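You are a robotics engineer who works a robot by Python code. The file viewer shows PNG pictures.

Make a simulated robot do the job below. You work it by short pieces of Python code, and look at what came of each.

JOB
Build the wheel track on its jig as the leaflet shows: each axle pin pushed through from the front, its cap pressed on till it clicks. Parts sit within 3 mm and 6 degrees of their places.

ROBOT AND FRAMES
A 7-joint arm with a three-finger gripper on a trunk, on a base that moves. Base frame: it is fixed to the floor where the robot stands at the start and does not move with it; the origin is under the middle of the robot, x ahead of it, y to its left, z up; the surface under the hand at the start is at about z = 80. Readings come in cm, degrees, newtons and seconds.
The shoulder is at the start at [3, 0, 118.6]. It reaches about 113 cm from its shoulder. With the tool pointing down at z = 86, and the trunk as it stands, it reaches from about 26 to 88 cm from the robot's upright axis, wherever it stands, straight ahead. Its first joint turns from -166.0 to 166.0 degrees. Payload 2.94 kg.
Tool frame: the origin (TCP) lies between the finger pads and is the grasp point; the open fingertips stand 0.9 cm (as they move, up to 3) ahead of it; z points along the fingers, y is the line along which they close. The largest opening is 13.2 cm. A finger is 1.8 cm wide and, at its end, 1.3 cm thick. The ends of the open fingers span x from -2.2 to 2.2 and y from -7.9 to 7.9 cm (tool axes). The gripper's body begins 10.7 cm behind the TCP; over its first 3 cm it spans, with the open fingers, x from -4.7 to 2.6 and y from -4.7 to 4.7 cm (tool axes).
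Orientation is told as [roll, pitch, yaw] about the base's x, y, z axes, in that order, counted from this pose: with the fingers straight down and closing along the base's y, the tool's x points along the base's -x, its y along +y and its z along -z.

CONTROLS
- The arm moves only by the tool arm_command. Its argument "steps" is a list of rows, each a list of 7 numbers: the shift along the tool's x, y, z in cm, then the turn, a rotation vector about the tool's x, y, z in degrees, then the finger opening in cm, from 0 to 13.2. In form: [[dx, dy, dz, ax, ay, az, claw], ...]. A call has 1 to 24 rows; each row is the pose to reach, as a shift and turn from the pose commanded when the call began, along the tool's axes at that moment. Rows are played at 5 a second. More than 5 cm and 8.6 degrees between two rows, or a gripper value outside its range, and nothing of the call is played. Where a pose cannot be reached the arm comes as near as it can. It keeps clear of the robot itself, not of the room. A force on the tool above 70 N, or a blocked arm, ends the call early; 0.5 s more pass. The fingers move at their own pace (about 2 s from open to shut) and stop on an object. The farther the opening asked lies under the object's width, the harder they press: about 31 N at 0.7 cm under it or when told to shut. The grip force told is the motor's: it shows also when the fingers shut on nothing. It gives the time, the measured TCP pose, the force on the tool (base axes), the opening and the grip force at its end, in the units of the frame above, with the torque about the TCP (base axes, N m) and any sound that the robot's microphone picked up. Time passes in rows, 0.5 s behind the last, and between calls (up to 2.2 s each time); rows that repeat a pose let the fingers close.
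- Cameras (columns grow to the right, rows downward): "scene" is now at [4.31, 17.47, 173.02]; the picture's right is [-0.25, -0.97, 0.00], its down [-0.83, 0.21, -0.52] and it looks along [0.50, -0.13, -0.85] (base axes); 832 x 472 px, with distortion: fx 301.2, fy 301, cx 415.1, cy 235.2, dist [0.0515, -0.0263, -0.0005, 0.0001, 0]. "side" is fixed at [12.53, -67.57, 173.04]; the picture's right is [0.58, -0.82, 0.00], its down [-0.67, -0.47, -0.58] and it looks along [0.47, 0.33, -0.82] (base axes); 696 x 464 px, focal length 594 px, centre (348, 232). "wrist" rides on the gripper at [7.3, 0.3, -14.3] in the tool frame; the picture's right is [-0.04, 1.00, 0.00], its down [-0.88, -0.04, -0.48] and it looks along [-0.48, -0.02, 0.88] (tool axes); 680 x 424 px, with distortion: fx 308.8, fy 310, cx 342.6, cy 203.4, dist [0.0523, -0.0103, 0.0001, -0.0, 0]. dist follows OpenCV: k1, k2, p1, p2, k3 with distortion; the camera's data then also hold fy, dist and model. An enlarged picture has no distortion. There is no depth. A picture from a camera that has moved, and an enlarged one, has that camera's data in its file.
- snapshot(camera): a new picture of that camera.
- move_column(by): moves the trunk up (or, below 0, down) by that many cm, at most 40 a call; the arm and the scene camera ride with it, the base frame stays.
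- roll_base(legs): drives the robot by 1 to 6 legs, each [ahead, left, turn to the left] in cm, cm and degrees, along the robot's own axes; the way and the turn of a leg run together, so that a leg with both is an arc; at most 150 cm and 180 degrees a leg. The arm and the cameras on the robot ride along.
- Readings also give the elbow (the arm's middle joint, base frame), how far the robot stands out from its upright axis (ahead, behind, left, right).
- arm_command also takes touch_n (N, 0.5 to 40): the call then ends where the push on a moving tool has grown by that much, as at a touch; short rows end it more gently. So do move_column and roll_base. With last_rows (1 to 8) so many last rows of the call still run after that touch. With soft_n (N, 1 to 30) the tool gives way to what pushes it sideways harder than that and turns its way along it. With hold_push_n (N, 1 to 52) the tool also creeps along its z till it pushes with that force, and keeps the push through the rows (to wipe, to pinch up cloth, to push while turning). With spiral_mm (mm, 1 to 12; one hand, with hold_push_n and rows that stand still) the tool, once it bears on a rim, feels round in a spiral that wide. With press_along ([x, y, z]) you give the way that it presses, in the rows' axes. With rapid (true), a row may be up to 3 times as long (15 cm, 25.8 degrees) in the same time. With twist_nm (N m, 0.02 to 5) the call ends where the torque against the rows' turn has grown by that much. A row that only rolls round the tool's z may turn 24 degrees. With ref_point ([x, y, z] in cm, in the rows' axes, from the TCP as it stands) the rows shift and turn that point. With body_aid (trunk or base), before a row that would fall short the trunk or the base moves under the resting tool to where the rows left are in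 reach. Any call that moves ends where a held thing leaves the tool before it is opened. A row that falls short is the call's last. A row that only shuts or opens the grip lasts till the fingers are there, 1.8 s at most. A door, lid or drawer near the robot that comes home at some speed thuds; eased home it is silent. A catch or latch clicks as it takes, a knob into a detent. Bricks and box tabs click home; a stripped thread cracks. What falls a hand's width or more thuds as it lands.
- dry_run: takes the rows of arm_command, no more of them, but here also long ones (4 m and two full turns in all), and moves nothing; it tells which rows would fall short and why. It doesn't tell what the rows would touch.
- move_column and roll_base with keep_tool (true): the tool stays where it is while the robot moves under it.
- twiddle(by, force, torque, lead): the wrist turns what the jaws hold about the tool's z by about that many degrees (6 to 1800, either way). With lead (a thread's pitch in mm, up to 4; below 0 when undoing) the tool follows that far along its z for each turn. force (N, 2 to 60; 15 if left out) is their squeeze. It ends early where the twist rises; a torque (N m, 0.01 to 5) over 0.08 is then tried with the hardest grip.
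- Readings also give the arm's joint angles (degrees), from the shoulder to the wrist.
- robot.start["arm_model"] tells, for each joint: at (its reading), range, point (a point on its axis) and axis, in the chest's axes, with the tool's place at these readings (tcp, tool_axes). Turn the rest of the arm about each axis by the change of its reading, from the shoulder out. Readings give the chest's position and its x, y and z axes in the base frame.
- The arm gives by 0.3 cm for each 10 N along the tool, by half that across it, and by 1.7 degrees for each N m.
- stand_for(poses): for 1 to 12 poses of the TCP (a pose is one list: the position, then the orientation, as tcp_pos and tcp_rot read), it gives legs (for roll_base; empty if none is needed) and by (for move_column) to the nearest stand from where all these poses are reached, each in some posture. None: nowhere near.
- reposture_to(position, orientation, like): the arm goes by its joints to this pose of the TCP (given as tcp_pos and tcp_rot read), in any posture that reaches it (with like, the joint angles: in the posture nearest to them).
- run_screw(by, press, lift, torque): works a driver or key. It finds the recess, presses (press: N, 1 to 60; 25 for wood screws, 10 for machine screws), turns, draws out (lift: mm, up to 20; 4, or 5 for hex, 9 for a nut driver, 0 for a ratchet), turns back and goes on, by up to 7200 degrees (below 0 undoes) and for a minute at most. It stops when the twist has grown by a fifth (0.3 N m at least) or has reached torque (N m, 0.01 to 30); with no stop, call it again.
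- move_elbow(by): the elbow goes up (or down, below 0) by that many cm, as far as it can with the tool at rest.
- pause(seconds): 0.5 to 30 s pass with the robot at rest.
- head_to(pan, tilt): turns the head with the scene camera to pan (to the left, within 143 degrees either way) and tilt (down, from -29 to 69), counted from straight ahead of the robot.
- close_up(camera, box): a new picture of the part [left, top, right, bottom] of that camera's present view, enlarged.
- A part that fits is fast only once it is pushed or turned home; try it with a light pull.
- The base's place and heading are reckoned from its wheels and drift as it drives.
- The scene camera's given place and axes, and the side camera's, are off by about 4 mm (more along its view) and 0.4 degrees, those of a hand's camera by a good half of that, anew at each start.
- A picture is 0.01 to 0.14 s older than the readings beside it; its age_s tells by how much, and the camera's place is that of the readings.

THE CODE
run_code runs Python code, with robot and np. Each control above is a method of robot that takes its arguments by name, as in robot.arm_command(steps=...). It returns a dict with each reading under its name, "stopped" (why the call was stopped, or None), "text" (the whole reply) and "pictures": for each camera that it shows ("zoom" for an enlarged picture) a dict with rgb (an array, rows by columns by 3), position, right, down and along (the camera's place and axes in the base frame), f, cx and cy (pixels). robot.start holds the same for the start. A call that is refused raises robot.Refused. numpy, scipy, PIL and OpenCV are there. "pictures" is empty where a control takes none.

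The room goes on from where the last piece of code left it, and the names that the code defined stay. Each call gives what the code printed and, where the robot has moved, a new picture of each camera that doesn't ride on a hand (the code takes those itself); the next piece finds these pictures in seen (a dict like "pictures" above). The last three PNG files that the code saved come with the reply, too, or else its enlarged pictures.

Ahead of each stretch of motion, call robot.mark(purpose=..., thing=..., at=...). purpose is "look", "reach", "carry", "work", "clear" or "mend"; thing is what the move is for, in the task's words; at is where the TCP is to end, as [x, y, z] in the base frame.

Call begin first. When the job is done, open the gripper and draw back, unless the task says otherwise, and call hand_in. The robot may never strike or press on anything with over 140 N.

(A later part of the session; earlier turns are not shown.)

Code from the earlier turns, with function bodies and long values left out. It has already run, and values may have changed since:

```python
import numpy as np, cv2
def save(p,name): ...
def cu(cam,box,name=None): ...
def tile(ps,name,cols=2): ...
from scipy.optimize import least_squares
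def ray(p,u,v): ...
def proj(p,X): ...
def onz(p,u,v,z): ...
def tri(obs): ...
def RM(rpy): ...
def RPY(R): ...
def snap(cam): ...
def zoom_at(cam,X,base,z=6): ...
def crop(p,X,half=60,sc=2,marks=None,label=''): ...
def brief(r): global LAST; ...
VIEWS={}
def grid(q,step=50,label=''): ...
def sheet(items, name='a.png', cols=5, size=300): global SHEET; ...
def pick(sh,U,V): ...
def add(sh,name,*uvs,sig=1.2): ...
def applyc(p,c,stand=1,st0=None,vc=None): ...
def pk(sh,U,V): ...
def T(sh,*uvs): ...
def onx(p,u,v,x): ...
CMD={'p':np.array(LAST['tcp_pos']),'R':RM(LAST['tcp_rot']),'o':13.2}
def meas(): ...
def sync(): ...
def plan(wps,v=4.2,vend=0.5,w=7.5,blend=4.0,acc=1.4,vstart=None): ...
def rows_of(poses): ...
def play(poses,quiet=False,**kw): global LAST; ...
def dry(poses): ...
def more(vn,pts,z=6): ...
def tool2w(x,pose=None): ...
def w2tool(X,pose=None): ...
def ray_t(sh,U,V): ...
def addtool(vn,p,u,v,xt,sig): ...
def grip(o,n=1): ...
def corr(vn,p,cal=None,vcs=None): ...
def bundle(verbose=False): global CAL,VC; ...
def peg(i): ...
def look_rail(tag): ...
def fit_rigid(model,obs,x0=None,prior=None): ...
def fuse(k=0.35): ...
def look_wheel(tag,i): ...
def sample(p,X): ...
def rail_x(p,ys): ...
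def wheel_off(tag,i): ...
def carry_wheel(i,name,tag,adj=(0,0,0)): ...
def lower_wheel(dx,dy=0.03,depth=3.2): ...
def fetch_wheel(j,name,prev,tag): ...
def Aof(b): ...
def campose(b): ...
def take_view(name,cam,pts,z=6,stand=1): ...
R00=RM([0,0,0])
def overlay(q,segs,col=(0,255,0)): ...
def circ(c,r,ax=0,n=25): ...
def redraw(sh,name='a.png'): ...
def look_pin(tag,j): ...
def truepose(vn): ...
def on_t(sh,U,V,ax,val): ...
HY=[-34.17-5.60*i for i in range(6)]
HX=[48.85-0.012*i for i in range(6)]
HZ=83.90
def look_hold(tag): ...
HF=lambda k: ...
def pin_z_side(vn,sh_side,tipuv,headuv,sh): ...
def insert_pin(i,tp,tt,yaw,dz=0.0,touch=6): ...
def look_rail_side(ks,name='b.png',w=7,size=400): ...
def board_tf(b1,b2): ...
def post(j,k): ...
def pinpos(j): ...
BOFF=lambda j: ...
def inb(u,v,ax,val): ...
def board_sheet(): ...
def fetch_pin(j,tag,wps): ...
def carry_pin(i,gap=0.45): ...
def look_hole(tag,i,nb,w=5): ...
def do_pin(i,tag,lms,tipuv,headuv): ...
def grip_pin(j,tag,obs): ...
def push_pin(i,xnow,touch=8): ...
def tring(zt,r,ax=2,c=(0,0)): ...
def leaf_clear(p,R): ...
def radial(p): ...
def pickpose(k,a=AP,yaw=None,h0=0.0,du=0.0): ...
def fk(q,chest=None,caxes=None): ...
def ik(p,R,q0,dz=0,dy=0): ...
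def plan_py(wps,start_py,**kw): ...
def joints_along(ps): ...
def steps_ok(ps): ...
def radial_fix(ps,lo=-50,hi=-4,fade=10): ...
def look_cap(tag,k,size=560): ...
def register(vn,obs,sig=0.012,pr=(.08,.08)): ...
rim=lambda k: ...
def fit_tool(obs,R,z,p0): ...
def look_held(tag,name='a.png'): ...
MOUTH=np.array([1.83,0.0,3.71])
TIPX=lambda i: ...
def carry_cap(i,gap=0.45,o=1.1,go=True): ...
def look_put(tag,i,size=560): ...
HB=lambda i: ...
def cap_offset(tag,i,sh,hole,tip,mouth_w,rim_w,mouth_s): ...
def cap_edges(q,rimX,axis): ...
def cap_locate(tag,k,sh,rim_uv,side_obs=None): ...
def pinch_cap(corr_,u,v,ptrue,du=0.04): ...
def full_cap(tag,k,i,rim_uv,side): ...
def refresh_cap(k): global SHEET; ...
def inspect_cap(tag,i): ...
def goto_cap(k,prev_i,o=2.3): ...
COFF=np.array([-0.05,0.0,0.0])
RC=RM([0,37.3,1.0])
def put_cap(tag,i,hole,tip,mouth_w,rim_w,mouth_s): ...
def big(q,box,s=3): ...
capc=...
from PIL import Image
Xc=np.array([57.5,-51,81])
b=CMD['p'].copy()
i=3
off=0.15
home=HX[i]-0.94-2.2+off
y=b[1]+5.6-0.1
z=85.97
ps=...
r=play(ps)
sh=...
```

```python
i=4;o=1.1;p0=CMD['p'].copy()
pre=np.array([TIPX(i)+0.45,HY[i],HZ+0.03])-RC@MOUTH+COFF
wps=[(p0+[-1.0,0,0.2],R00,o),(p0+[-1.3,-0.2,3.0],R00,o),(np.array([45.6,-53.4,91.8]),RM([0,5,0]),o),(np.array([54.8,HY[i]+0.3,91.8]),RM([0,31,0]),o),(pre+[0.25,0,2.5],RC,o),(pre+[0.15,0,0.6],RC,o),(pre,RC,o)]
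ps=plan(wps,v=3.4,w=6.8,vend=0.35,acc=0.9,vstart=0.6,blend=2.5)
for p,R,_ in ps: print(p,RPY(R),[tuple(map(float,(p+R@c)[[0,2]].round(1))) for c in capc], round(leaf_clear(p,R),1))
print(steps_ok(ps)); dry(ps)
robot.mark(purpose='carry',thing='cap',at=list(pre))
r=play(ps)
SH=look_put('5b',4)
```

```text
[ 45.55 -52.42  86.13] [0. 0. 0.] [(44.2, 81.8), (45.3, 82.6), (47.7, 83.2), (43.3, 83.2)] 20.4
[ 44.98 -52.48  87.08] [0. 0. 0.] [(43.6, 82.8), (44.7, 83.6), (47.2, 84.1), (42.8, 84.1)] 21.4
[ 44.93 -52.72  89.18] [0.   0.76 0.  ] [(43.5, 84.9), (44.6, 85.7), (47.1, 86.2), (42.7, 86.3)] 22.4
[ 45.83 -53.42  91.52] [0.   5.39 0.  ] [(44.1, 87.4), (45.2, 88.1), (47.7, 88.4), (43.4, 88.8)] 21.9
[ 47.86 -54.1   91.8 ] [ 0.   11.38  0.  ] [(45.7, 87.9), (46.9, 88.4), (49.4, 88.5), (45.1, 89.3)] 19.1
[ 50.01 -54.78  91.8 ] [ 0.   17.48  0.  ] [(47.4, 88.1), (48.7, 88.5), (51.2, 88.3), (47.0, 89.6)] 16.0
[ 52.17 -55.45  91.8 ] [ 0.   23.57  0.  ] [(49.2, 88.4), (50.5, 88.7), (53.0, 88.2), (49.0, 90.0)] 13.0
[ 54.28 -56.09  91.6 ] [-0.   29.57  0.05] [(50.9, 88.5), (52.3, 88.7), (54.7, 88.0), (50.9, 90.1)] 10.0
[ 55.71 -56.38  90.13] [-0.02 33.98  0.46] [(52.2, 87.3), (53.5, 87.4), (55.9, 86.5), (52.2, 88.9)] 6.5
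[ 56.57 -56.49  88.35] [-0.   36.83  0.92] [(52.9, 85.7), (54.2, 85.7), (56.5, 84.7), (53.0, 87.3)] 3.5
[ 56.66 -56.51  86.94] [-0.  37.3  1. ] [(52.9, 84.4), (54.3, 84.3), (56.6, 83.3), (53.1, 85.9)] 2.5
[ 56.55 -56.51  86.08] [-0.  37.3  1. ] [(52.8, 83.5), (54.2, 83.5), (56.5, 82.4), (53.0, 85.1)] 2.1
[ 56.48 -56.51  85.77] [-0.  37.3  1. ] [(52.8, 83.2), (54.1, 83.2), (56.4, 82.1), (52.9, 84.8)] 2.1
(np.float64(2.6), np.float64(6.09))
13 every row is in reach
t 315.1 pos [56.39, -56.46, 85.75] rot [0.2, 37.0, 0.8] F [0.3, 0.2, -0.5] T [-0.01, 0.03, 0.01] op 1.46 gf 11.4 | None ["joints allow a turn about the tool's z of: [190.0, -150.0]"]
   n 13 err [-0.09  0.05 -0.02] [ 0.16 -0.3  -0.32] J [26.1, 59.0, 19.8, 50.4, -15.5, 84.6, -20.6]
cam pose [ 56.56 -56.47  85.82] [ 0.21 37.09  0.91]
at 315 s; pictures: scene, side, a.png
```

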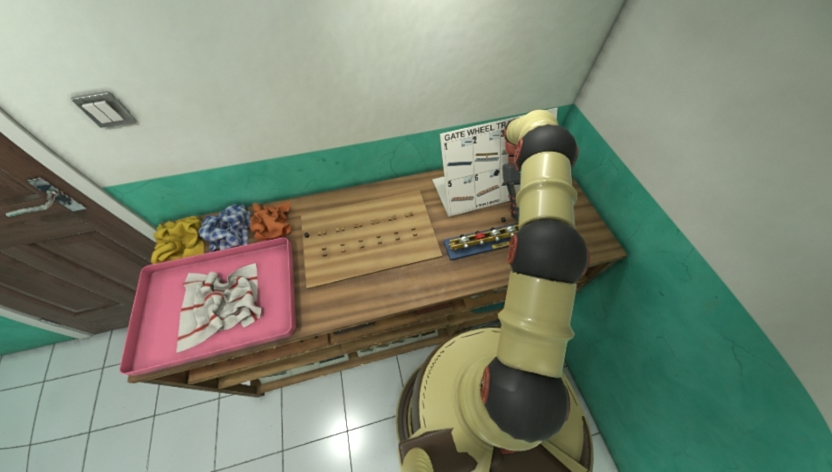

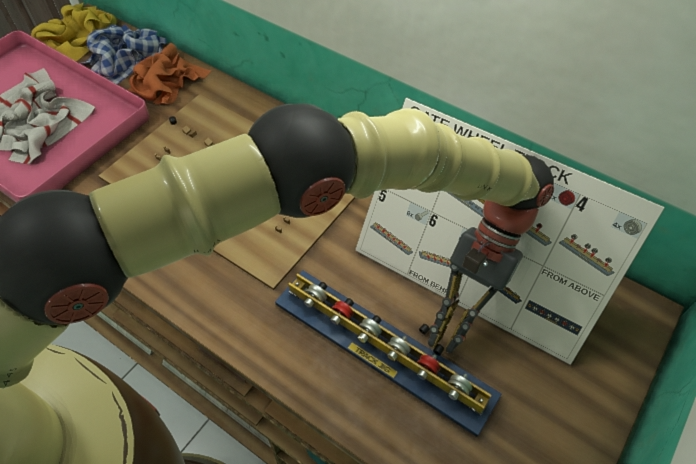

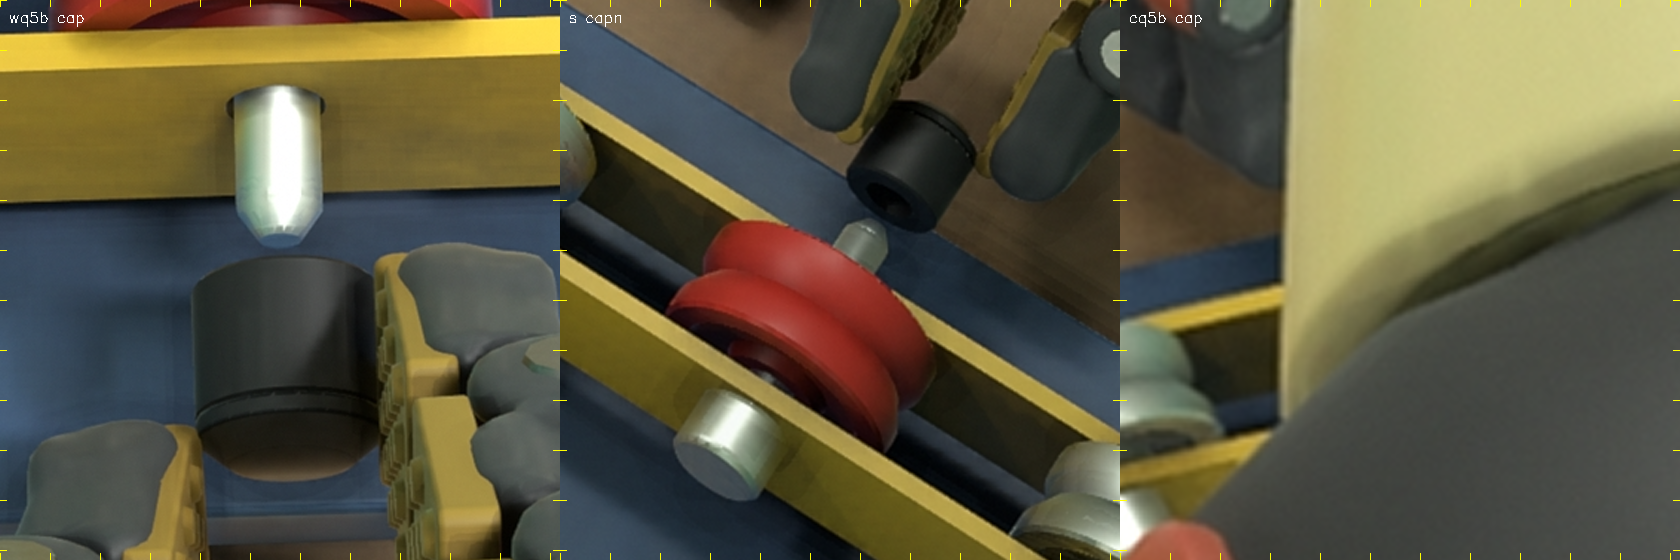

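```python
X=np.array([TIPX(4)+0.4,HY[4],HZ])
more('wq5b',{'z6':X},z=6); more('s',{'z6':X},z=6)
SH=sheet([('wq5b','z6',X,3.6),('s','z6',X+[0.3,0,0],3.6)],'a.png',cols=2,size=900)
```

```text
at 315 s; pictures: a.png
```

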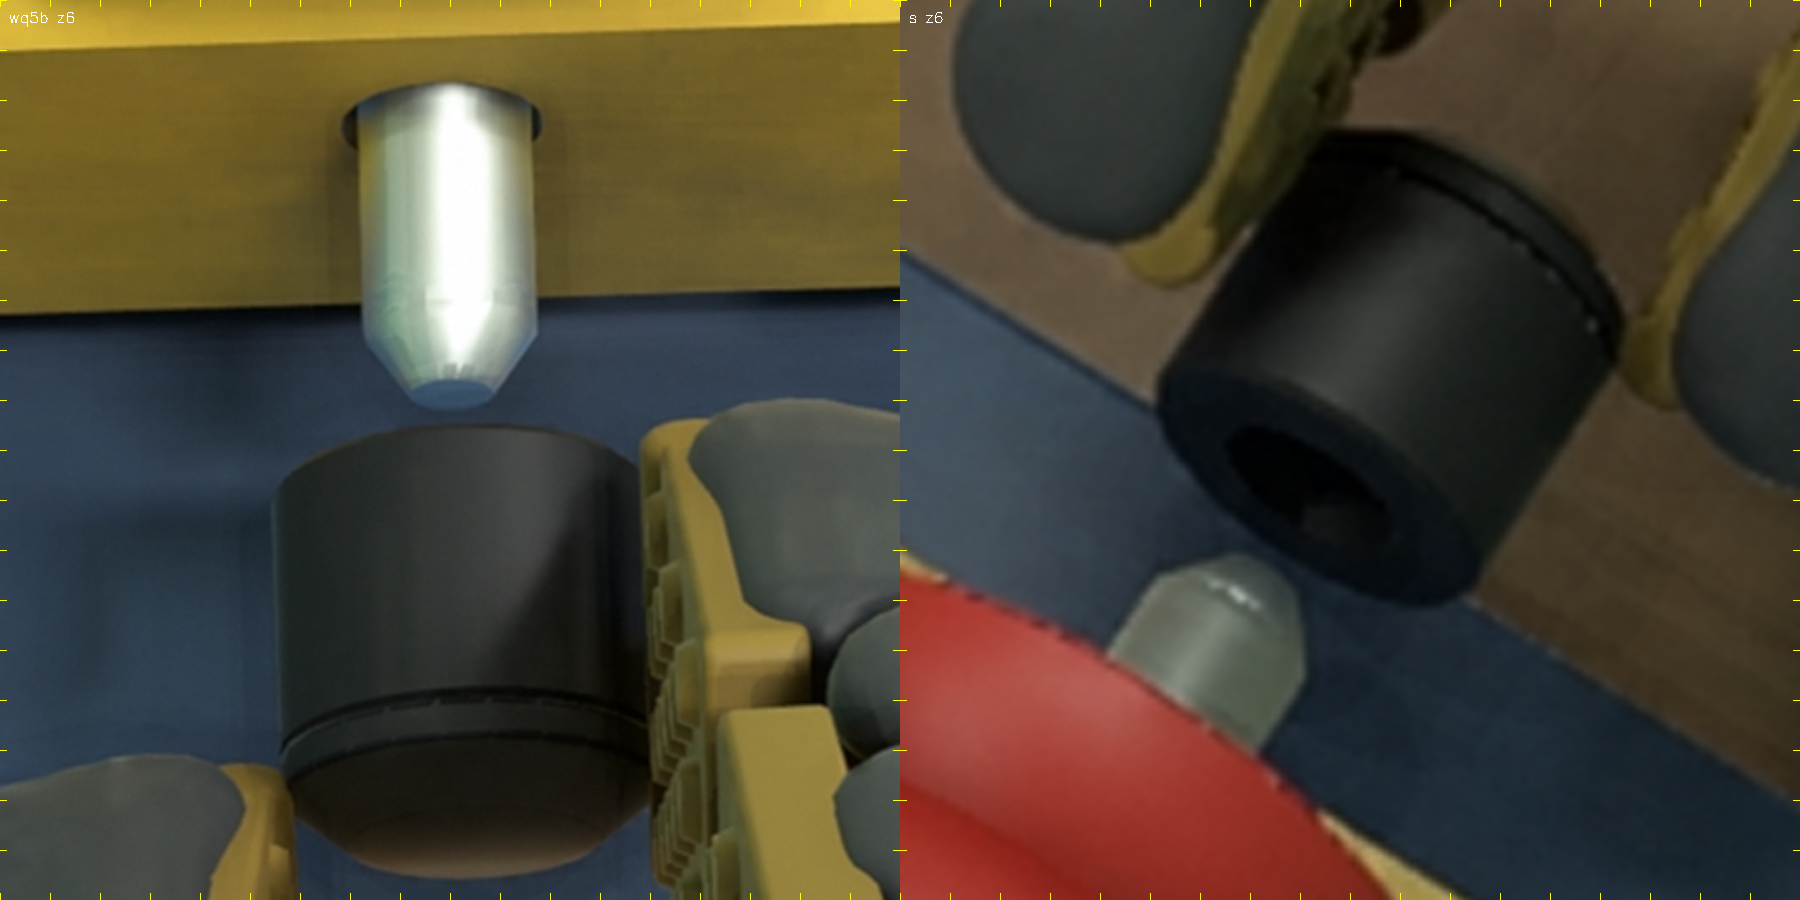

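```python
def axdir(a,b): # pitch up a, yaw b (deg), pointing +x
    a,b=np.radians([a,b]); return np.array([np.cos(a)*np.cos(b),np.cos(a)*np.sin(b),np.sin(a)])
def circ3(c,d,r,n=181):
    e1=np.cross(d,[0,0,1.]); 
    if np.linalg.norm(e1)<1e-3: e1=np.array([1.,0,0])
    e1/=np.linalg.norm(e1); e2=np.cross(d,e1); t=np.linspace(0,2*np.pi,n)[:,None]; return c+r*(np.cos(t)*e1+np.sin(t)*e2)
def rays(sh,pts): return [ray(*pk(sh,*uv)) for uv in pts]
def r_circ(rs,c,d,r):
    C=circ3(c,d,r,721); out=[]
    for o,v in rs:
        v=v/np.linalg.norm(v); D=np.linalg.norm(np.cross(C-o,v),axis=1); X=o+v*((c-o)@d)/(v@d)
        out.append(D.min()*np.sign(np.linalg.norm(X-c)-r))
    return out
def r_sil(rs,c,d,r):
    out=[]
    for o,v in rs:
        n=np.cross(v,d); n/=np.linalg.norm(n); out.append(abs((c-o)@n)-r)
    return out
def r_pt(rs,c):
    out=[]
    for o,v in rs: out+=list(np.cross(c-o,v/np.linalg.norm(v)))
    return out
def fit_parts(sh,pin,cap,i,show=True,x0=None):
    """pin/cap: dict of pick lists"""
    pin={k:rays(sh,v) for k,v in pin.items()}; cap={k:rays(sh,v) for k,v in cap.items()}
    def model(x):
        return x[:3],axdir(*x[3:5]),x[5:8],axdir(*x[8:10])
    def res(x):
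        t,d,m,e=model(x); rs,cl,rc,rb=x[10:14]; r=[]
        r+=r_sil(pin.get('sil',[]),t,d,rs)+r_pt(pin.get('tip',[]),t)+r_circ(pin.get('flat',[]),t,d,x[14])+r_circ(pin.get('sh',[]),t-d*cl,d,rs)+r_pt(pin.get('shc',[]),t-d*cl)
        r+=r_sil(cap.get('sil',[]),m,e,rc)+r_circ(cap.get('mouth',[]),m,e,rc-0.005)+r_circ(cap.get('bore',[]),m,e,rb)+r_pt(cap.get('c',[]),m)+r_circ(cap.get('groove',[]),m+e*x[15],e,rc)
        r=list(np.array(r)/0.01)
        return r+[x[3]/1.5,x[4]/1.5,x[8]/8,x[9]/8,(rs-.335)/.01,(cl-.28)/.05,(rc-.74)/.01,(rb-.36)/.03,(x[14]-.16)/.02,(x[15]-1.1)/.1]
    if x0 is None: x0=np.array([TIPX(i),HY[i],HZ,0,0,TIPX(i)+.45,HY[i],HZ,0,0,.335,.28,.74,.36,.16,1.1])
    s=least_squares(res,x0,diff_step=None,x_scale=[.1]*3+[3,3]+[.1]*3+[3,3]+[.03]*6,jac='3-point'); x=s.x; t,d,m,e=model(x)
    print('tip',t,'pitch,yaw',x[3:5],'| mouth',m,'pitch,yaw',x[8:10],'| dims',x[10:].round(3),'rms',np.sqrt(np.mean(s.fun[:-10]**2)).round(2)); print('mouth-tip',(m-t).round(3).tolist())
    if show:
        for q in sh[:-1]: overlay(q,[circ3(t,d,x[14]),circ3(t-d*x[11],d,x[10]),circ3(m,e,x[12]),circ3(m,e,x[13]),circ3(m+e*x[15],e,x[12])])
        redraw(sh)
    return x
tp=register('wq5b',[(HB(4),(SH,442,124))],sig=0.005,pr=(.1,.05)); print(tp[0],RPY(tp[1]),tp[0]-CMD['p'])
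pin={'sil':[(358,160),(361,300),(533,150),(537,310),(1115,648),(1150,592),(1262,745),(1295,692)],'tip':[(452,394)],'flat':[(1243,553),(1268,562)],'sh':[(452,300),(363,335),(537,330),(1160,577),(1305,672)]}
cap={'sil':[(273,520),(280,730),(1180,345),(1250,240),(1490,570),(1600,395)],'mouth':[(300,467),(350,440),(400,428),(460,423),(520,426),(580,440),(635,463),(1158,405),(1180,460),(1240,532),(1330,588),(1420,606),(1465,597)],'bore':[(1227,450),(1255,424),(1388,530),(1350,549),(1330,452)],'groove':[(350,705),(470,690),(600,700),(1400,170),(1500,225),(1570,290)]}
xf=fit_parts(SH,pin,cap,4)
```

```text
reg [-0.08  0.    0.04  0.    0.   -0.  ] res [0.]
[ 56.48 -56.46  85.86] [ 0.21 37.09  0.91] [0.   0.04 0.08]
tip [ 52.42 -56.56  83.84] pitch,yaw [-0.36  0.16] | mouth [ 52.85 -56.53  83.91] pitch,yaw [-0.3   0.08] | dims [0.35 0.27 0.74 0.37 0.16 1.06] rms 0.98
mouth-tip [0.427, 0.031, 0.071]
at 315 s; pictures: a.png
```

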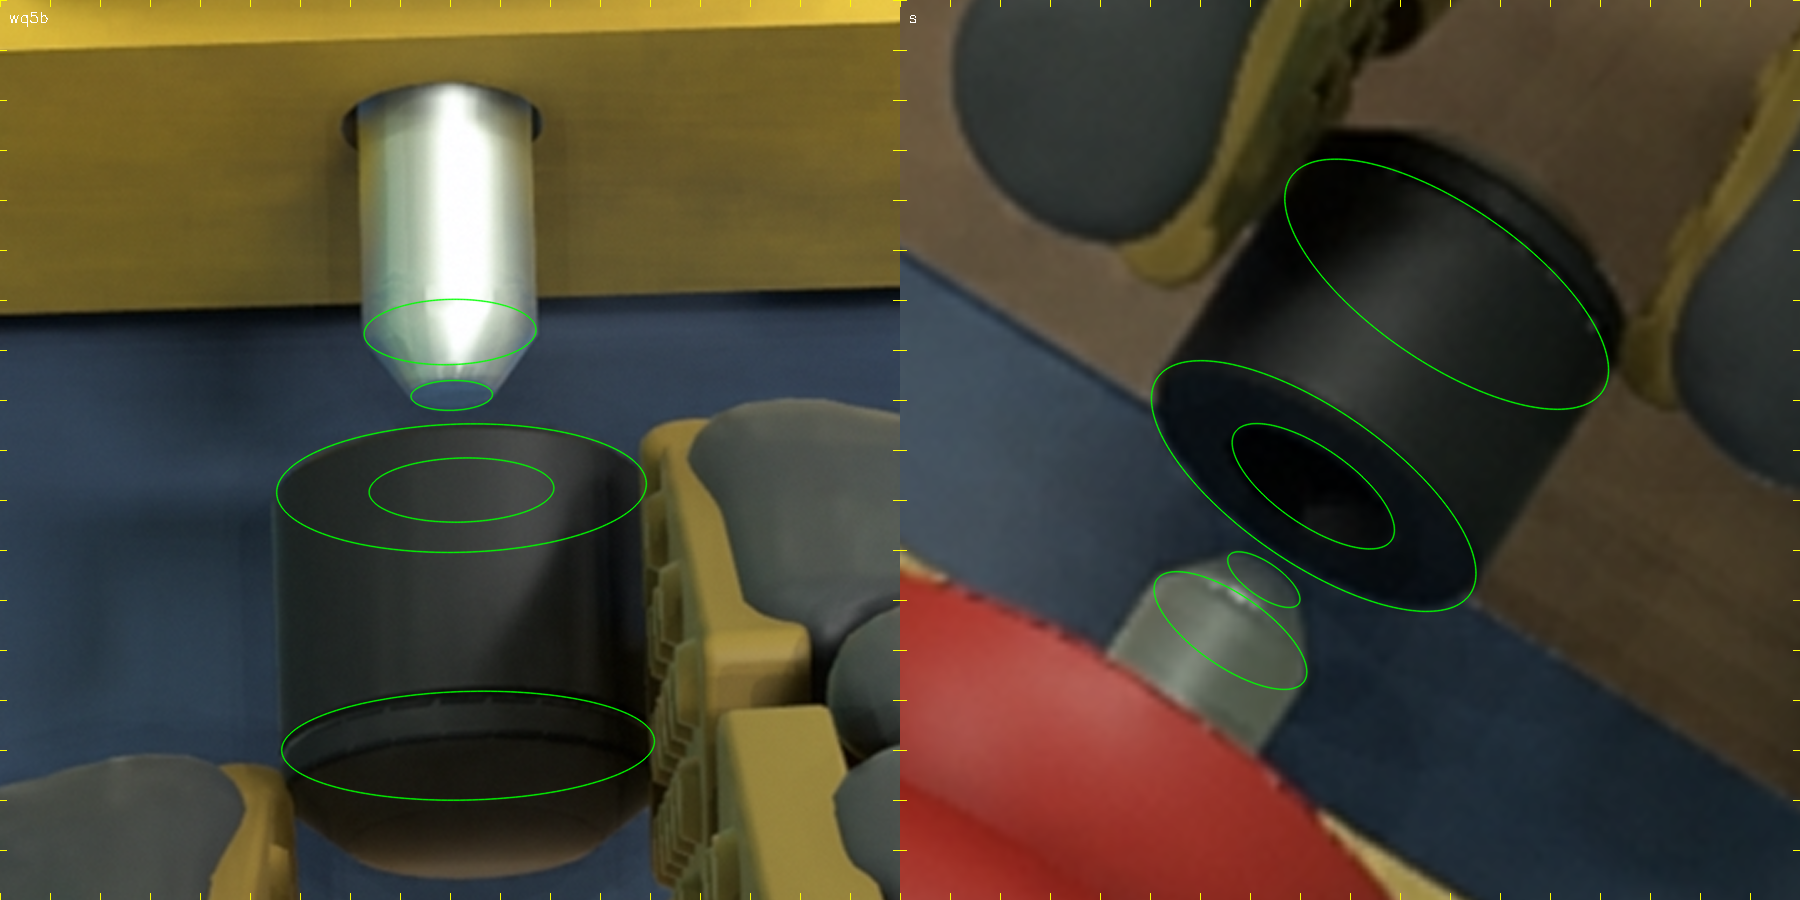

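```python
def look_fit(tag,i,dx=0.2):
    X=np.array([TIPX(i)+dx,HY[i],HZ]); V=take_view('wq'+tag,'wrist',{'z6':X,'head':HF(i)+[-.5,0,0]},z=6); more('s',{'z6':X,'headn':HF(i)+[-.5,0,0]},z=6)
    print('cam pose',V['pos'],RPY(V['R']))
    return sheet([('wq'+tag,'z6',X,3.6),('s','z6',X+[0.3,0,0],3.6)],'a.png',cols=2,size=900)
p0=CMD['p'].copy()
robot.mark(purpose='work',thing='cap',at=list(p0+[-1.45,0,0]))
r=play([(p0+[-0.2,-0.02,-0.02],RC,1.1),(p0+[-0.43,-0.03,-0.03],RC,1.1)])
SH=look_fit('5d',4)
```

```text
t 315.8 pos [55.86, -56.54, 85.68] rot [0.2, 37.0, 0.8] F [0.5, 0.0, 0.5] T [-0.01, 0.01, 0.0] op 1.46 gf 11.3 | None ["joints allow a turn about the tool's z of: [190.0, -150.0]"]
   n 2 err [-0.19 -0.   -0.06] [ 0.16 -0.3  -0.32] J [26.2, 58.3, 20.3, 51.2, -15.6, 84.0, -20.5]
cam pose [ 56.   -56.33  85.69] [ 0.3  37.03  0.89]
at 316 s; pictures: scene, side, a.png
```

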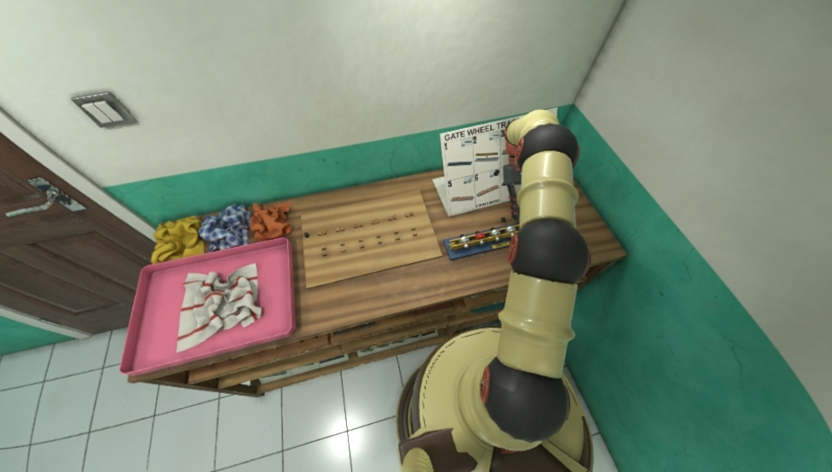

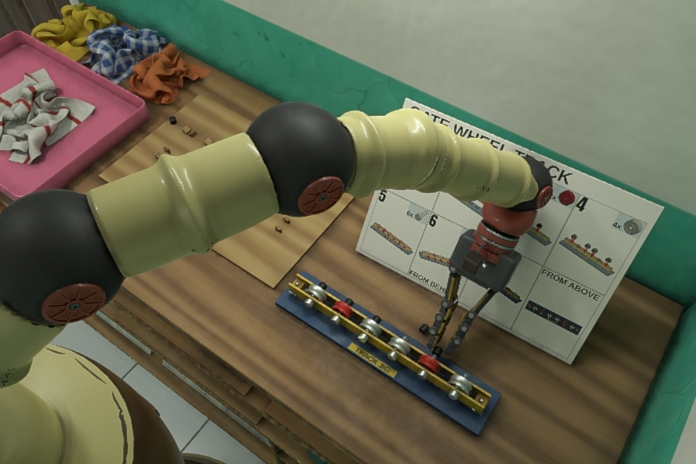

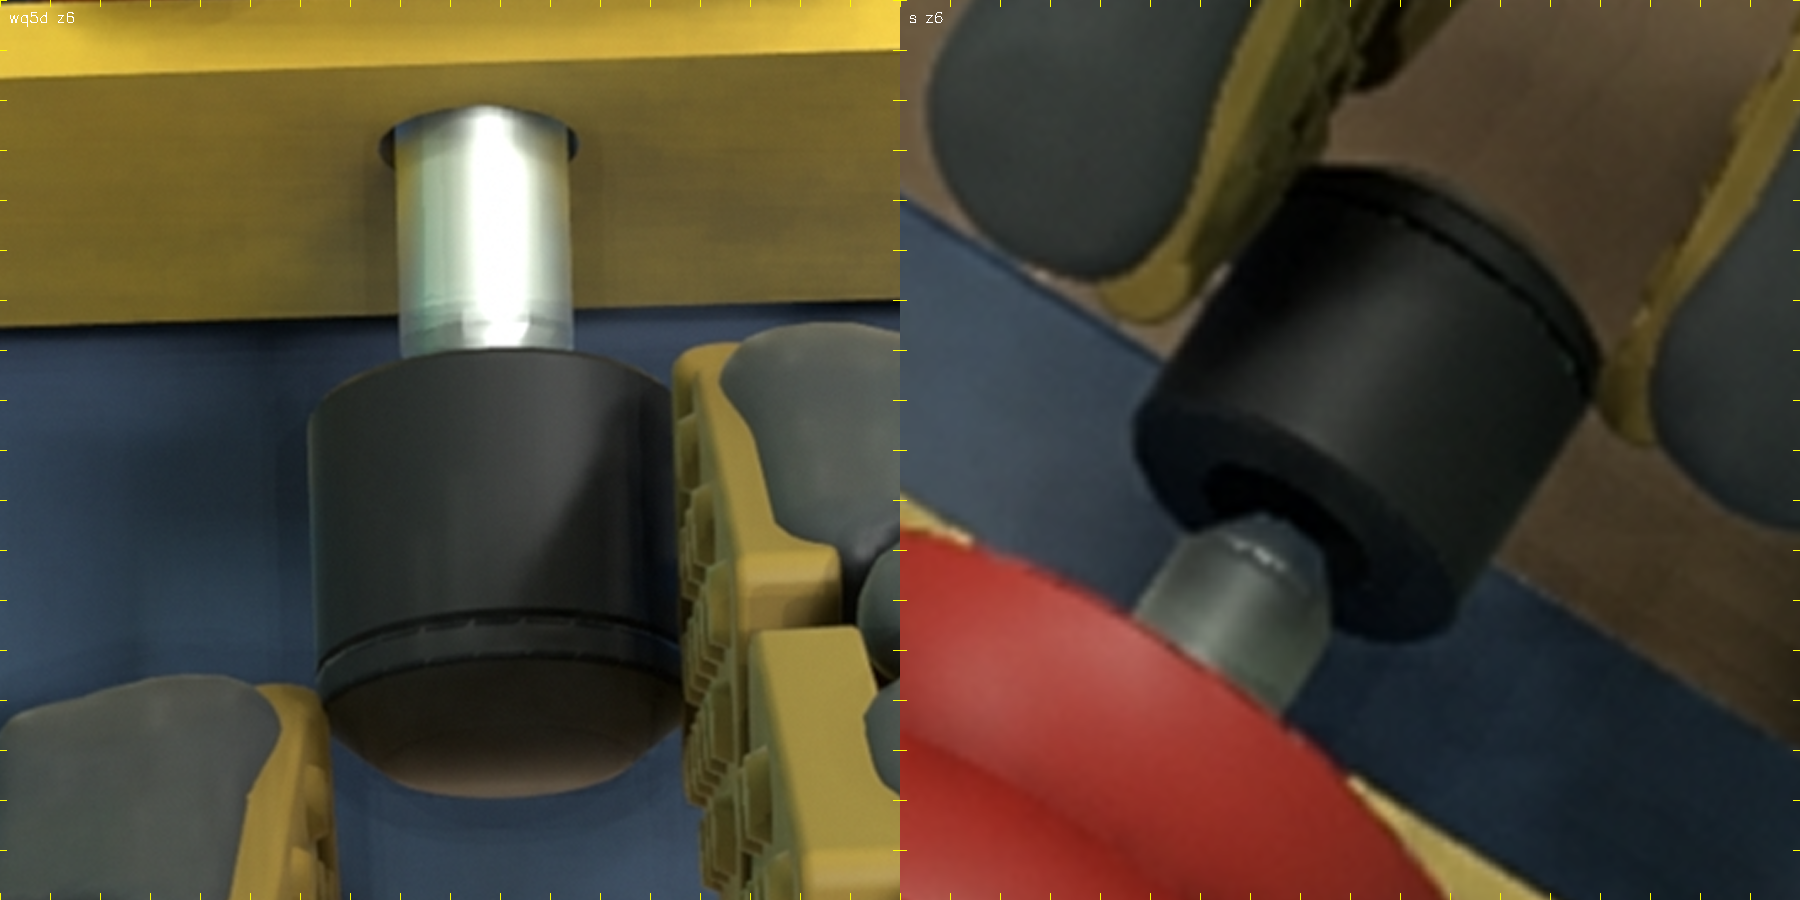

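```python
tp=register('wq5d',[(HB(4),(SH,479,146))],sig=0.005,pr=(.1,.05)); print(tp[0],RPY(tp[1]),tp[0]-CMD['p'])
pin={'sil':[(396,180),(400,330),(571,175),(574,325),(1140,608),(1175,552),(1287,705),(1320,652)],'flat':[(1268,513),(1293,522)],'sh':[(490,320),(1185,537),(1330,632)]}
cap={'sil':[(308,440),(316,650),(1156,383),(1226,277),(1466,607),(1577,432)],'mouth':[(335,392),(385,364),(435,352),(495,347),(555,350),(615,364),(668,388),(1134,441),(1156,496),(1350,633),(1396,642),(1440,634)],'bore':[(1204,487),(1232,461),(1365,567),(1307,489)],'groove':[(385,625),(505,610),(635,621),(1377,206),(1477,261),(1547,326)]}
xf=fit_parts(SH,pin,cap,4,x0=xf+np.array([0]*5+[-.43]+[0]*10))
```

```text
reg [-0.   -0.14  0.   -0.    0.    0.  ] res [0.]
[ 56.   -56.48  85.7 ] [ 0.3  37.03  0.89] [-0.05  0.06 -0.04]
tip [ 52.42 -56.56  83.86] pitch,yaw [0.02 0.03] | mouth [ 52.46 -56.53  83.93] pitch,yaw [1.53 0.06] | dims [0.35 0.28 0.74 0.37 0.16 1.06] rms 0.93
mouth-tip [0.034, 0.028, 0.072]
at 316 s; pictures: a.png
```

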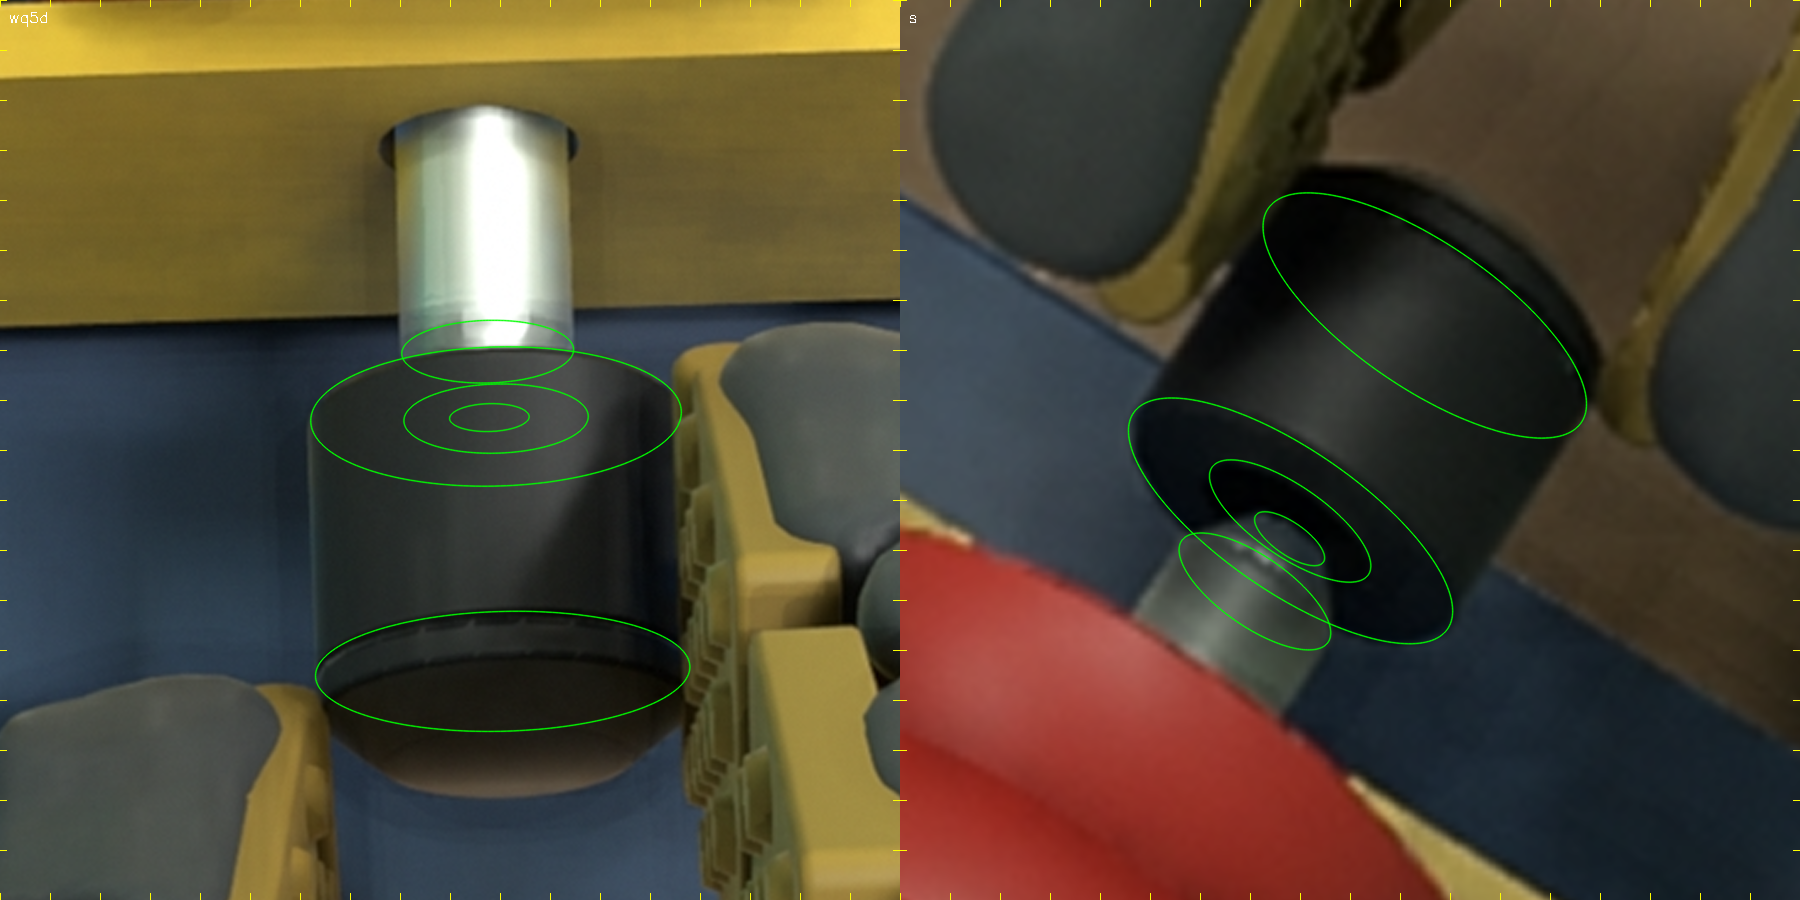

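```python
p0=CMD['p'].copy()
r=play([(p0+[-0.12,-0.03,-0.025],RC,1.1),(p0+[-0.28,-0.03,-0.025],RC,1.1),(p0+[-0.44,-0.03,-0.025],RC,1.1)])
SH=look_fit('5e',4)
def head_sheet(tag,i,name='b.png'):
    sh=sheet([('wq'+tag,'head',HF(i)+[-0.5,0,0],3.6),('s','headn',HF(i)+[-0.5,0,0],4)],name,cols=2,size=450)
    overlay(sh[1],[circ(HF(i)+[-.94,0,-.07],.66),circ(HF(i),.4)]); redraw(sh,name)
head_sheet('5e',4)
```

```text
t 316.8 pos [55.37, -56.46, 85.58] rot [0.2, 37.0, 0.8] F [-1.0, 0.2, 0.0] T [-0.01, 0.0, 0.03] op 1.46 gf 10.6 | None ["joints allow a turn about the tool's z of: [190.0, -150.0]"]
   n 3 err [-0.24  0.11 -0.14] [ 0.16 -0.3  -0.32] J [26.4, 57.6, 20.8, 52.0, -15.7, 83.4, -20.4]
cam pose [ 55.74 -56.53  85.64] [ 0.23 36.98  0.76]
at 317 s; pictures: scene, side, a.png, b.png
```

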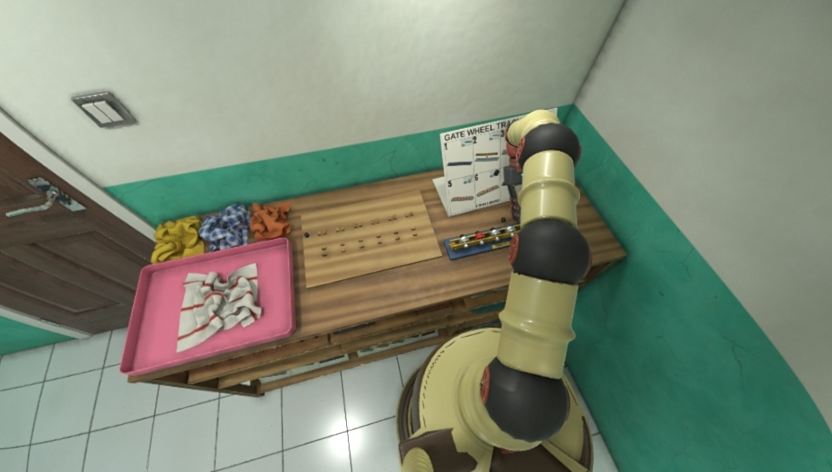

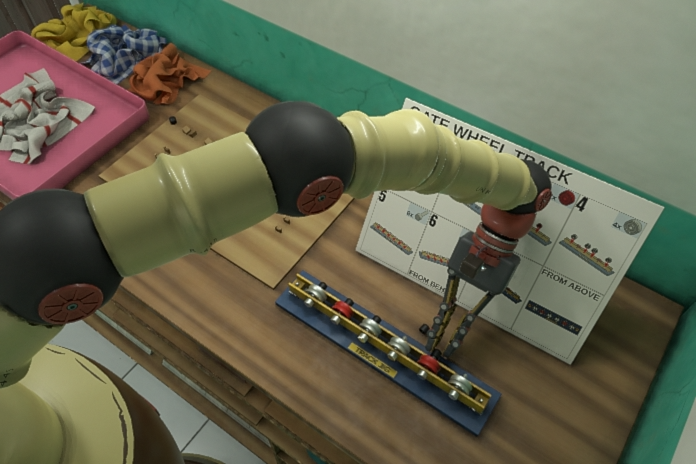

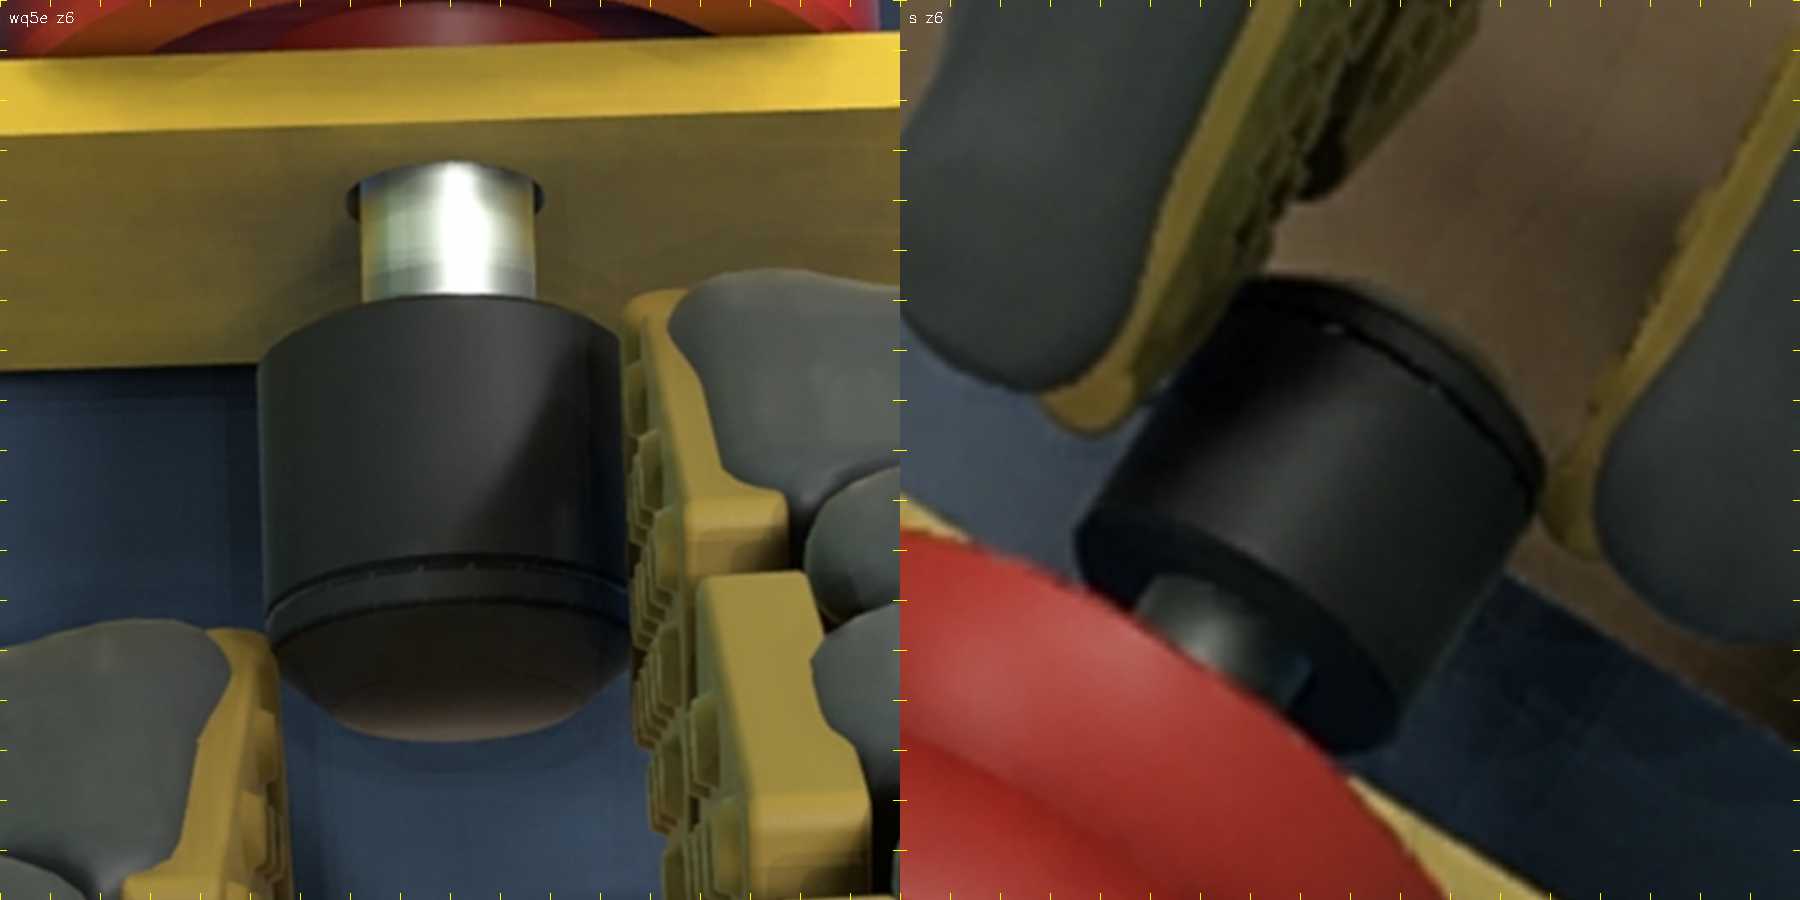

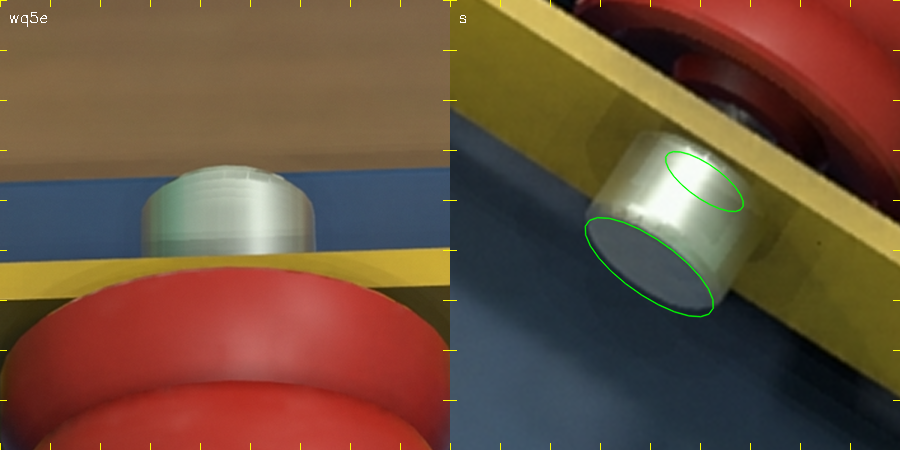

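```python
p0=CMD['p'].copy()
r=play([(p0+[-x,0.005,0.01],RC,1.1) for x in (0.15,0.31,0.47,0.62)])
SH=look_fit('5f',4,dx=-0.3); head_sheet('5f',4)
```

```text
t 317.9 pos [54.85, -56.7, 85.73] rot [0.3, 36.9, 0.8] F [1.3, -0.6, 0.2] T [-0.01, 0.0, -0.02] op 1.46 gf 11.1 | None ["joints allow a turn about the tool's z of: [190.0, -150.0]"]
   n 4 err [-0.14 -0.14  0.  ] [ 0.25 -0.4  -0.38] J [26.7, 56.5, 21.4, 53.2, -15.9, 82.6, -20.4]
cam pose [ 55.05 -56.57  85.66] [ 0.35 36.96  0.93]
at 318 s; pictures: scene, side, a.png, b.png
```

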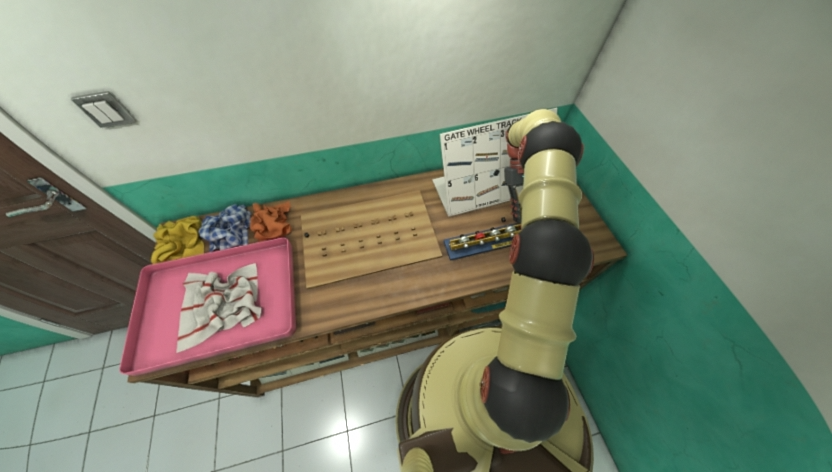

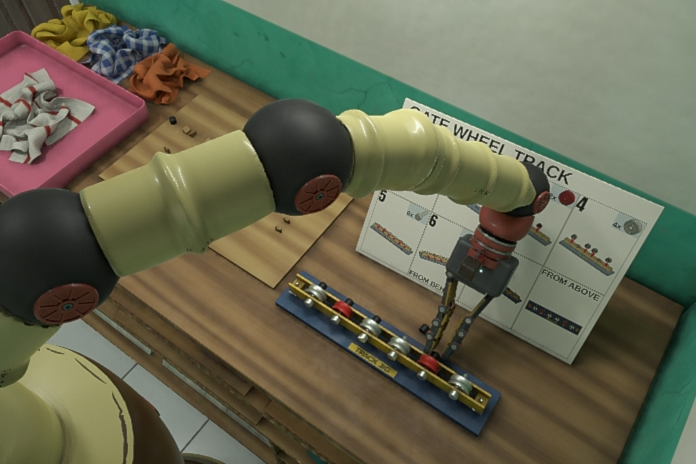

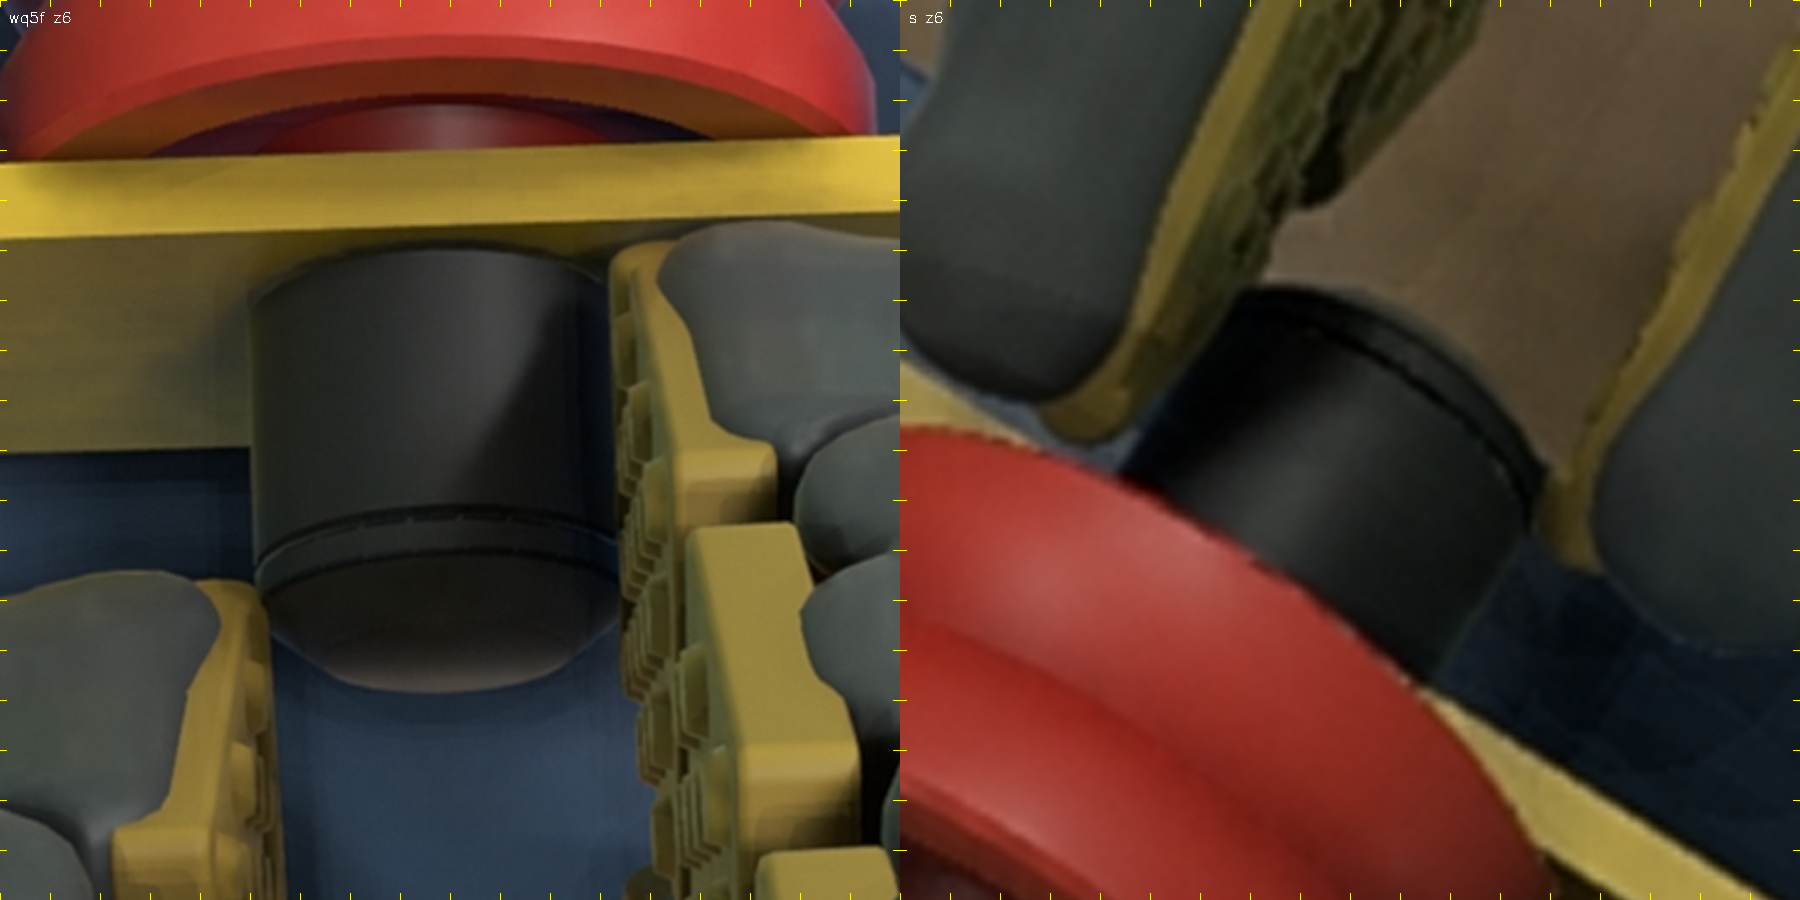

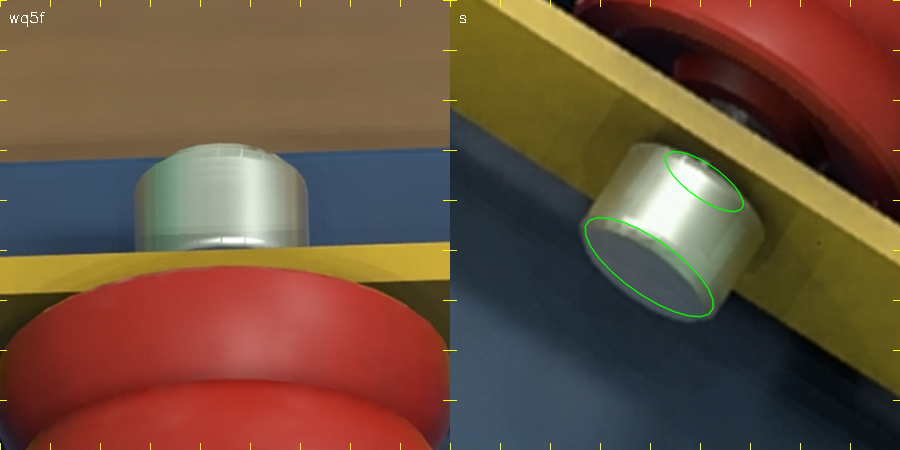

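```python
Xc=np.array([56.9,-52.15,80.95])
more('wq5f',{'fc':Xc,'tip4':np.array([TIPX(3)-0.5,HY[3],HZ]),'tip6':np.array([TIPX(5)-0.5,HY[5],HZ])},z=6); more('s',{'fc':Xc},z=6); take_view('cf4c','scene',{'fc':Xc})
SH=sheet([('wq5f','fc',Xc,4),('s','fc',Xc,4),('cf4c','fc',Xc,4),('wq5f','tip4',np.array([TIPX(3)-0.5,HY[3],HZ]),4),('wq5f','tip6',np.array([TIPX(5)-0.5,HY[5],HZ]),4),('cf4b','cap',Xc,4)],'a.png',cols=3,size=600)
Image.fromarray(VIEWS['wq5f']['base']['rgb']).save('b.png')
```

```text
at 318 s; pictures: a.png, b.png
```

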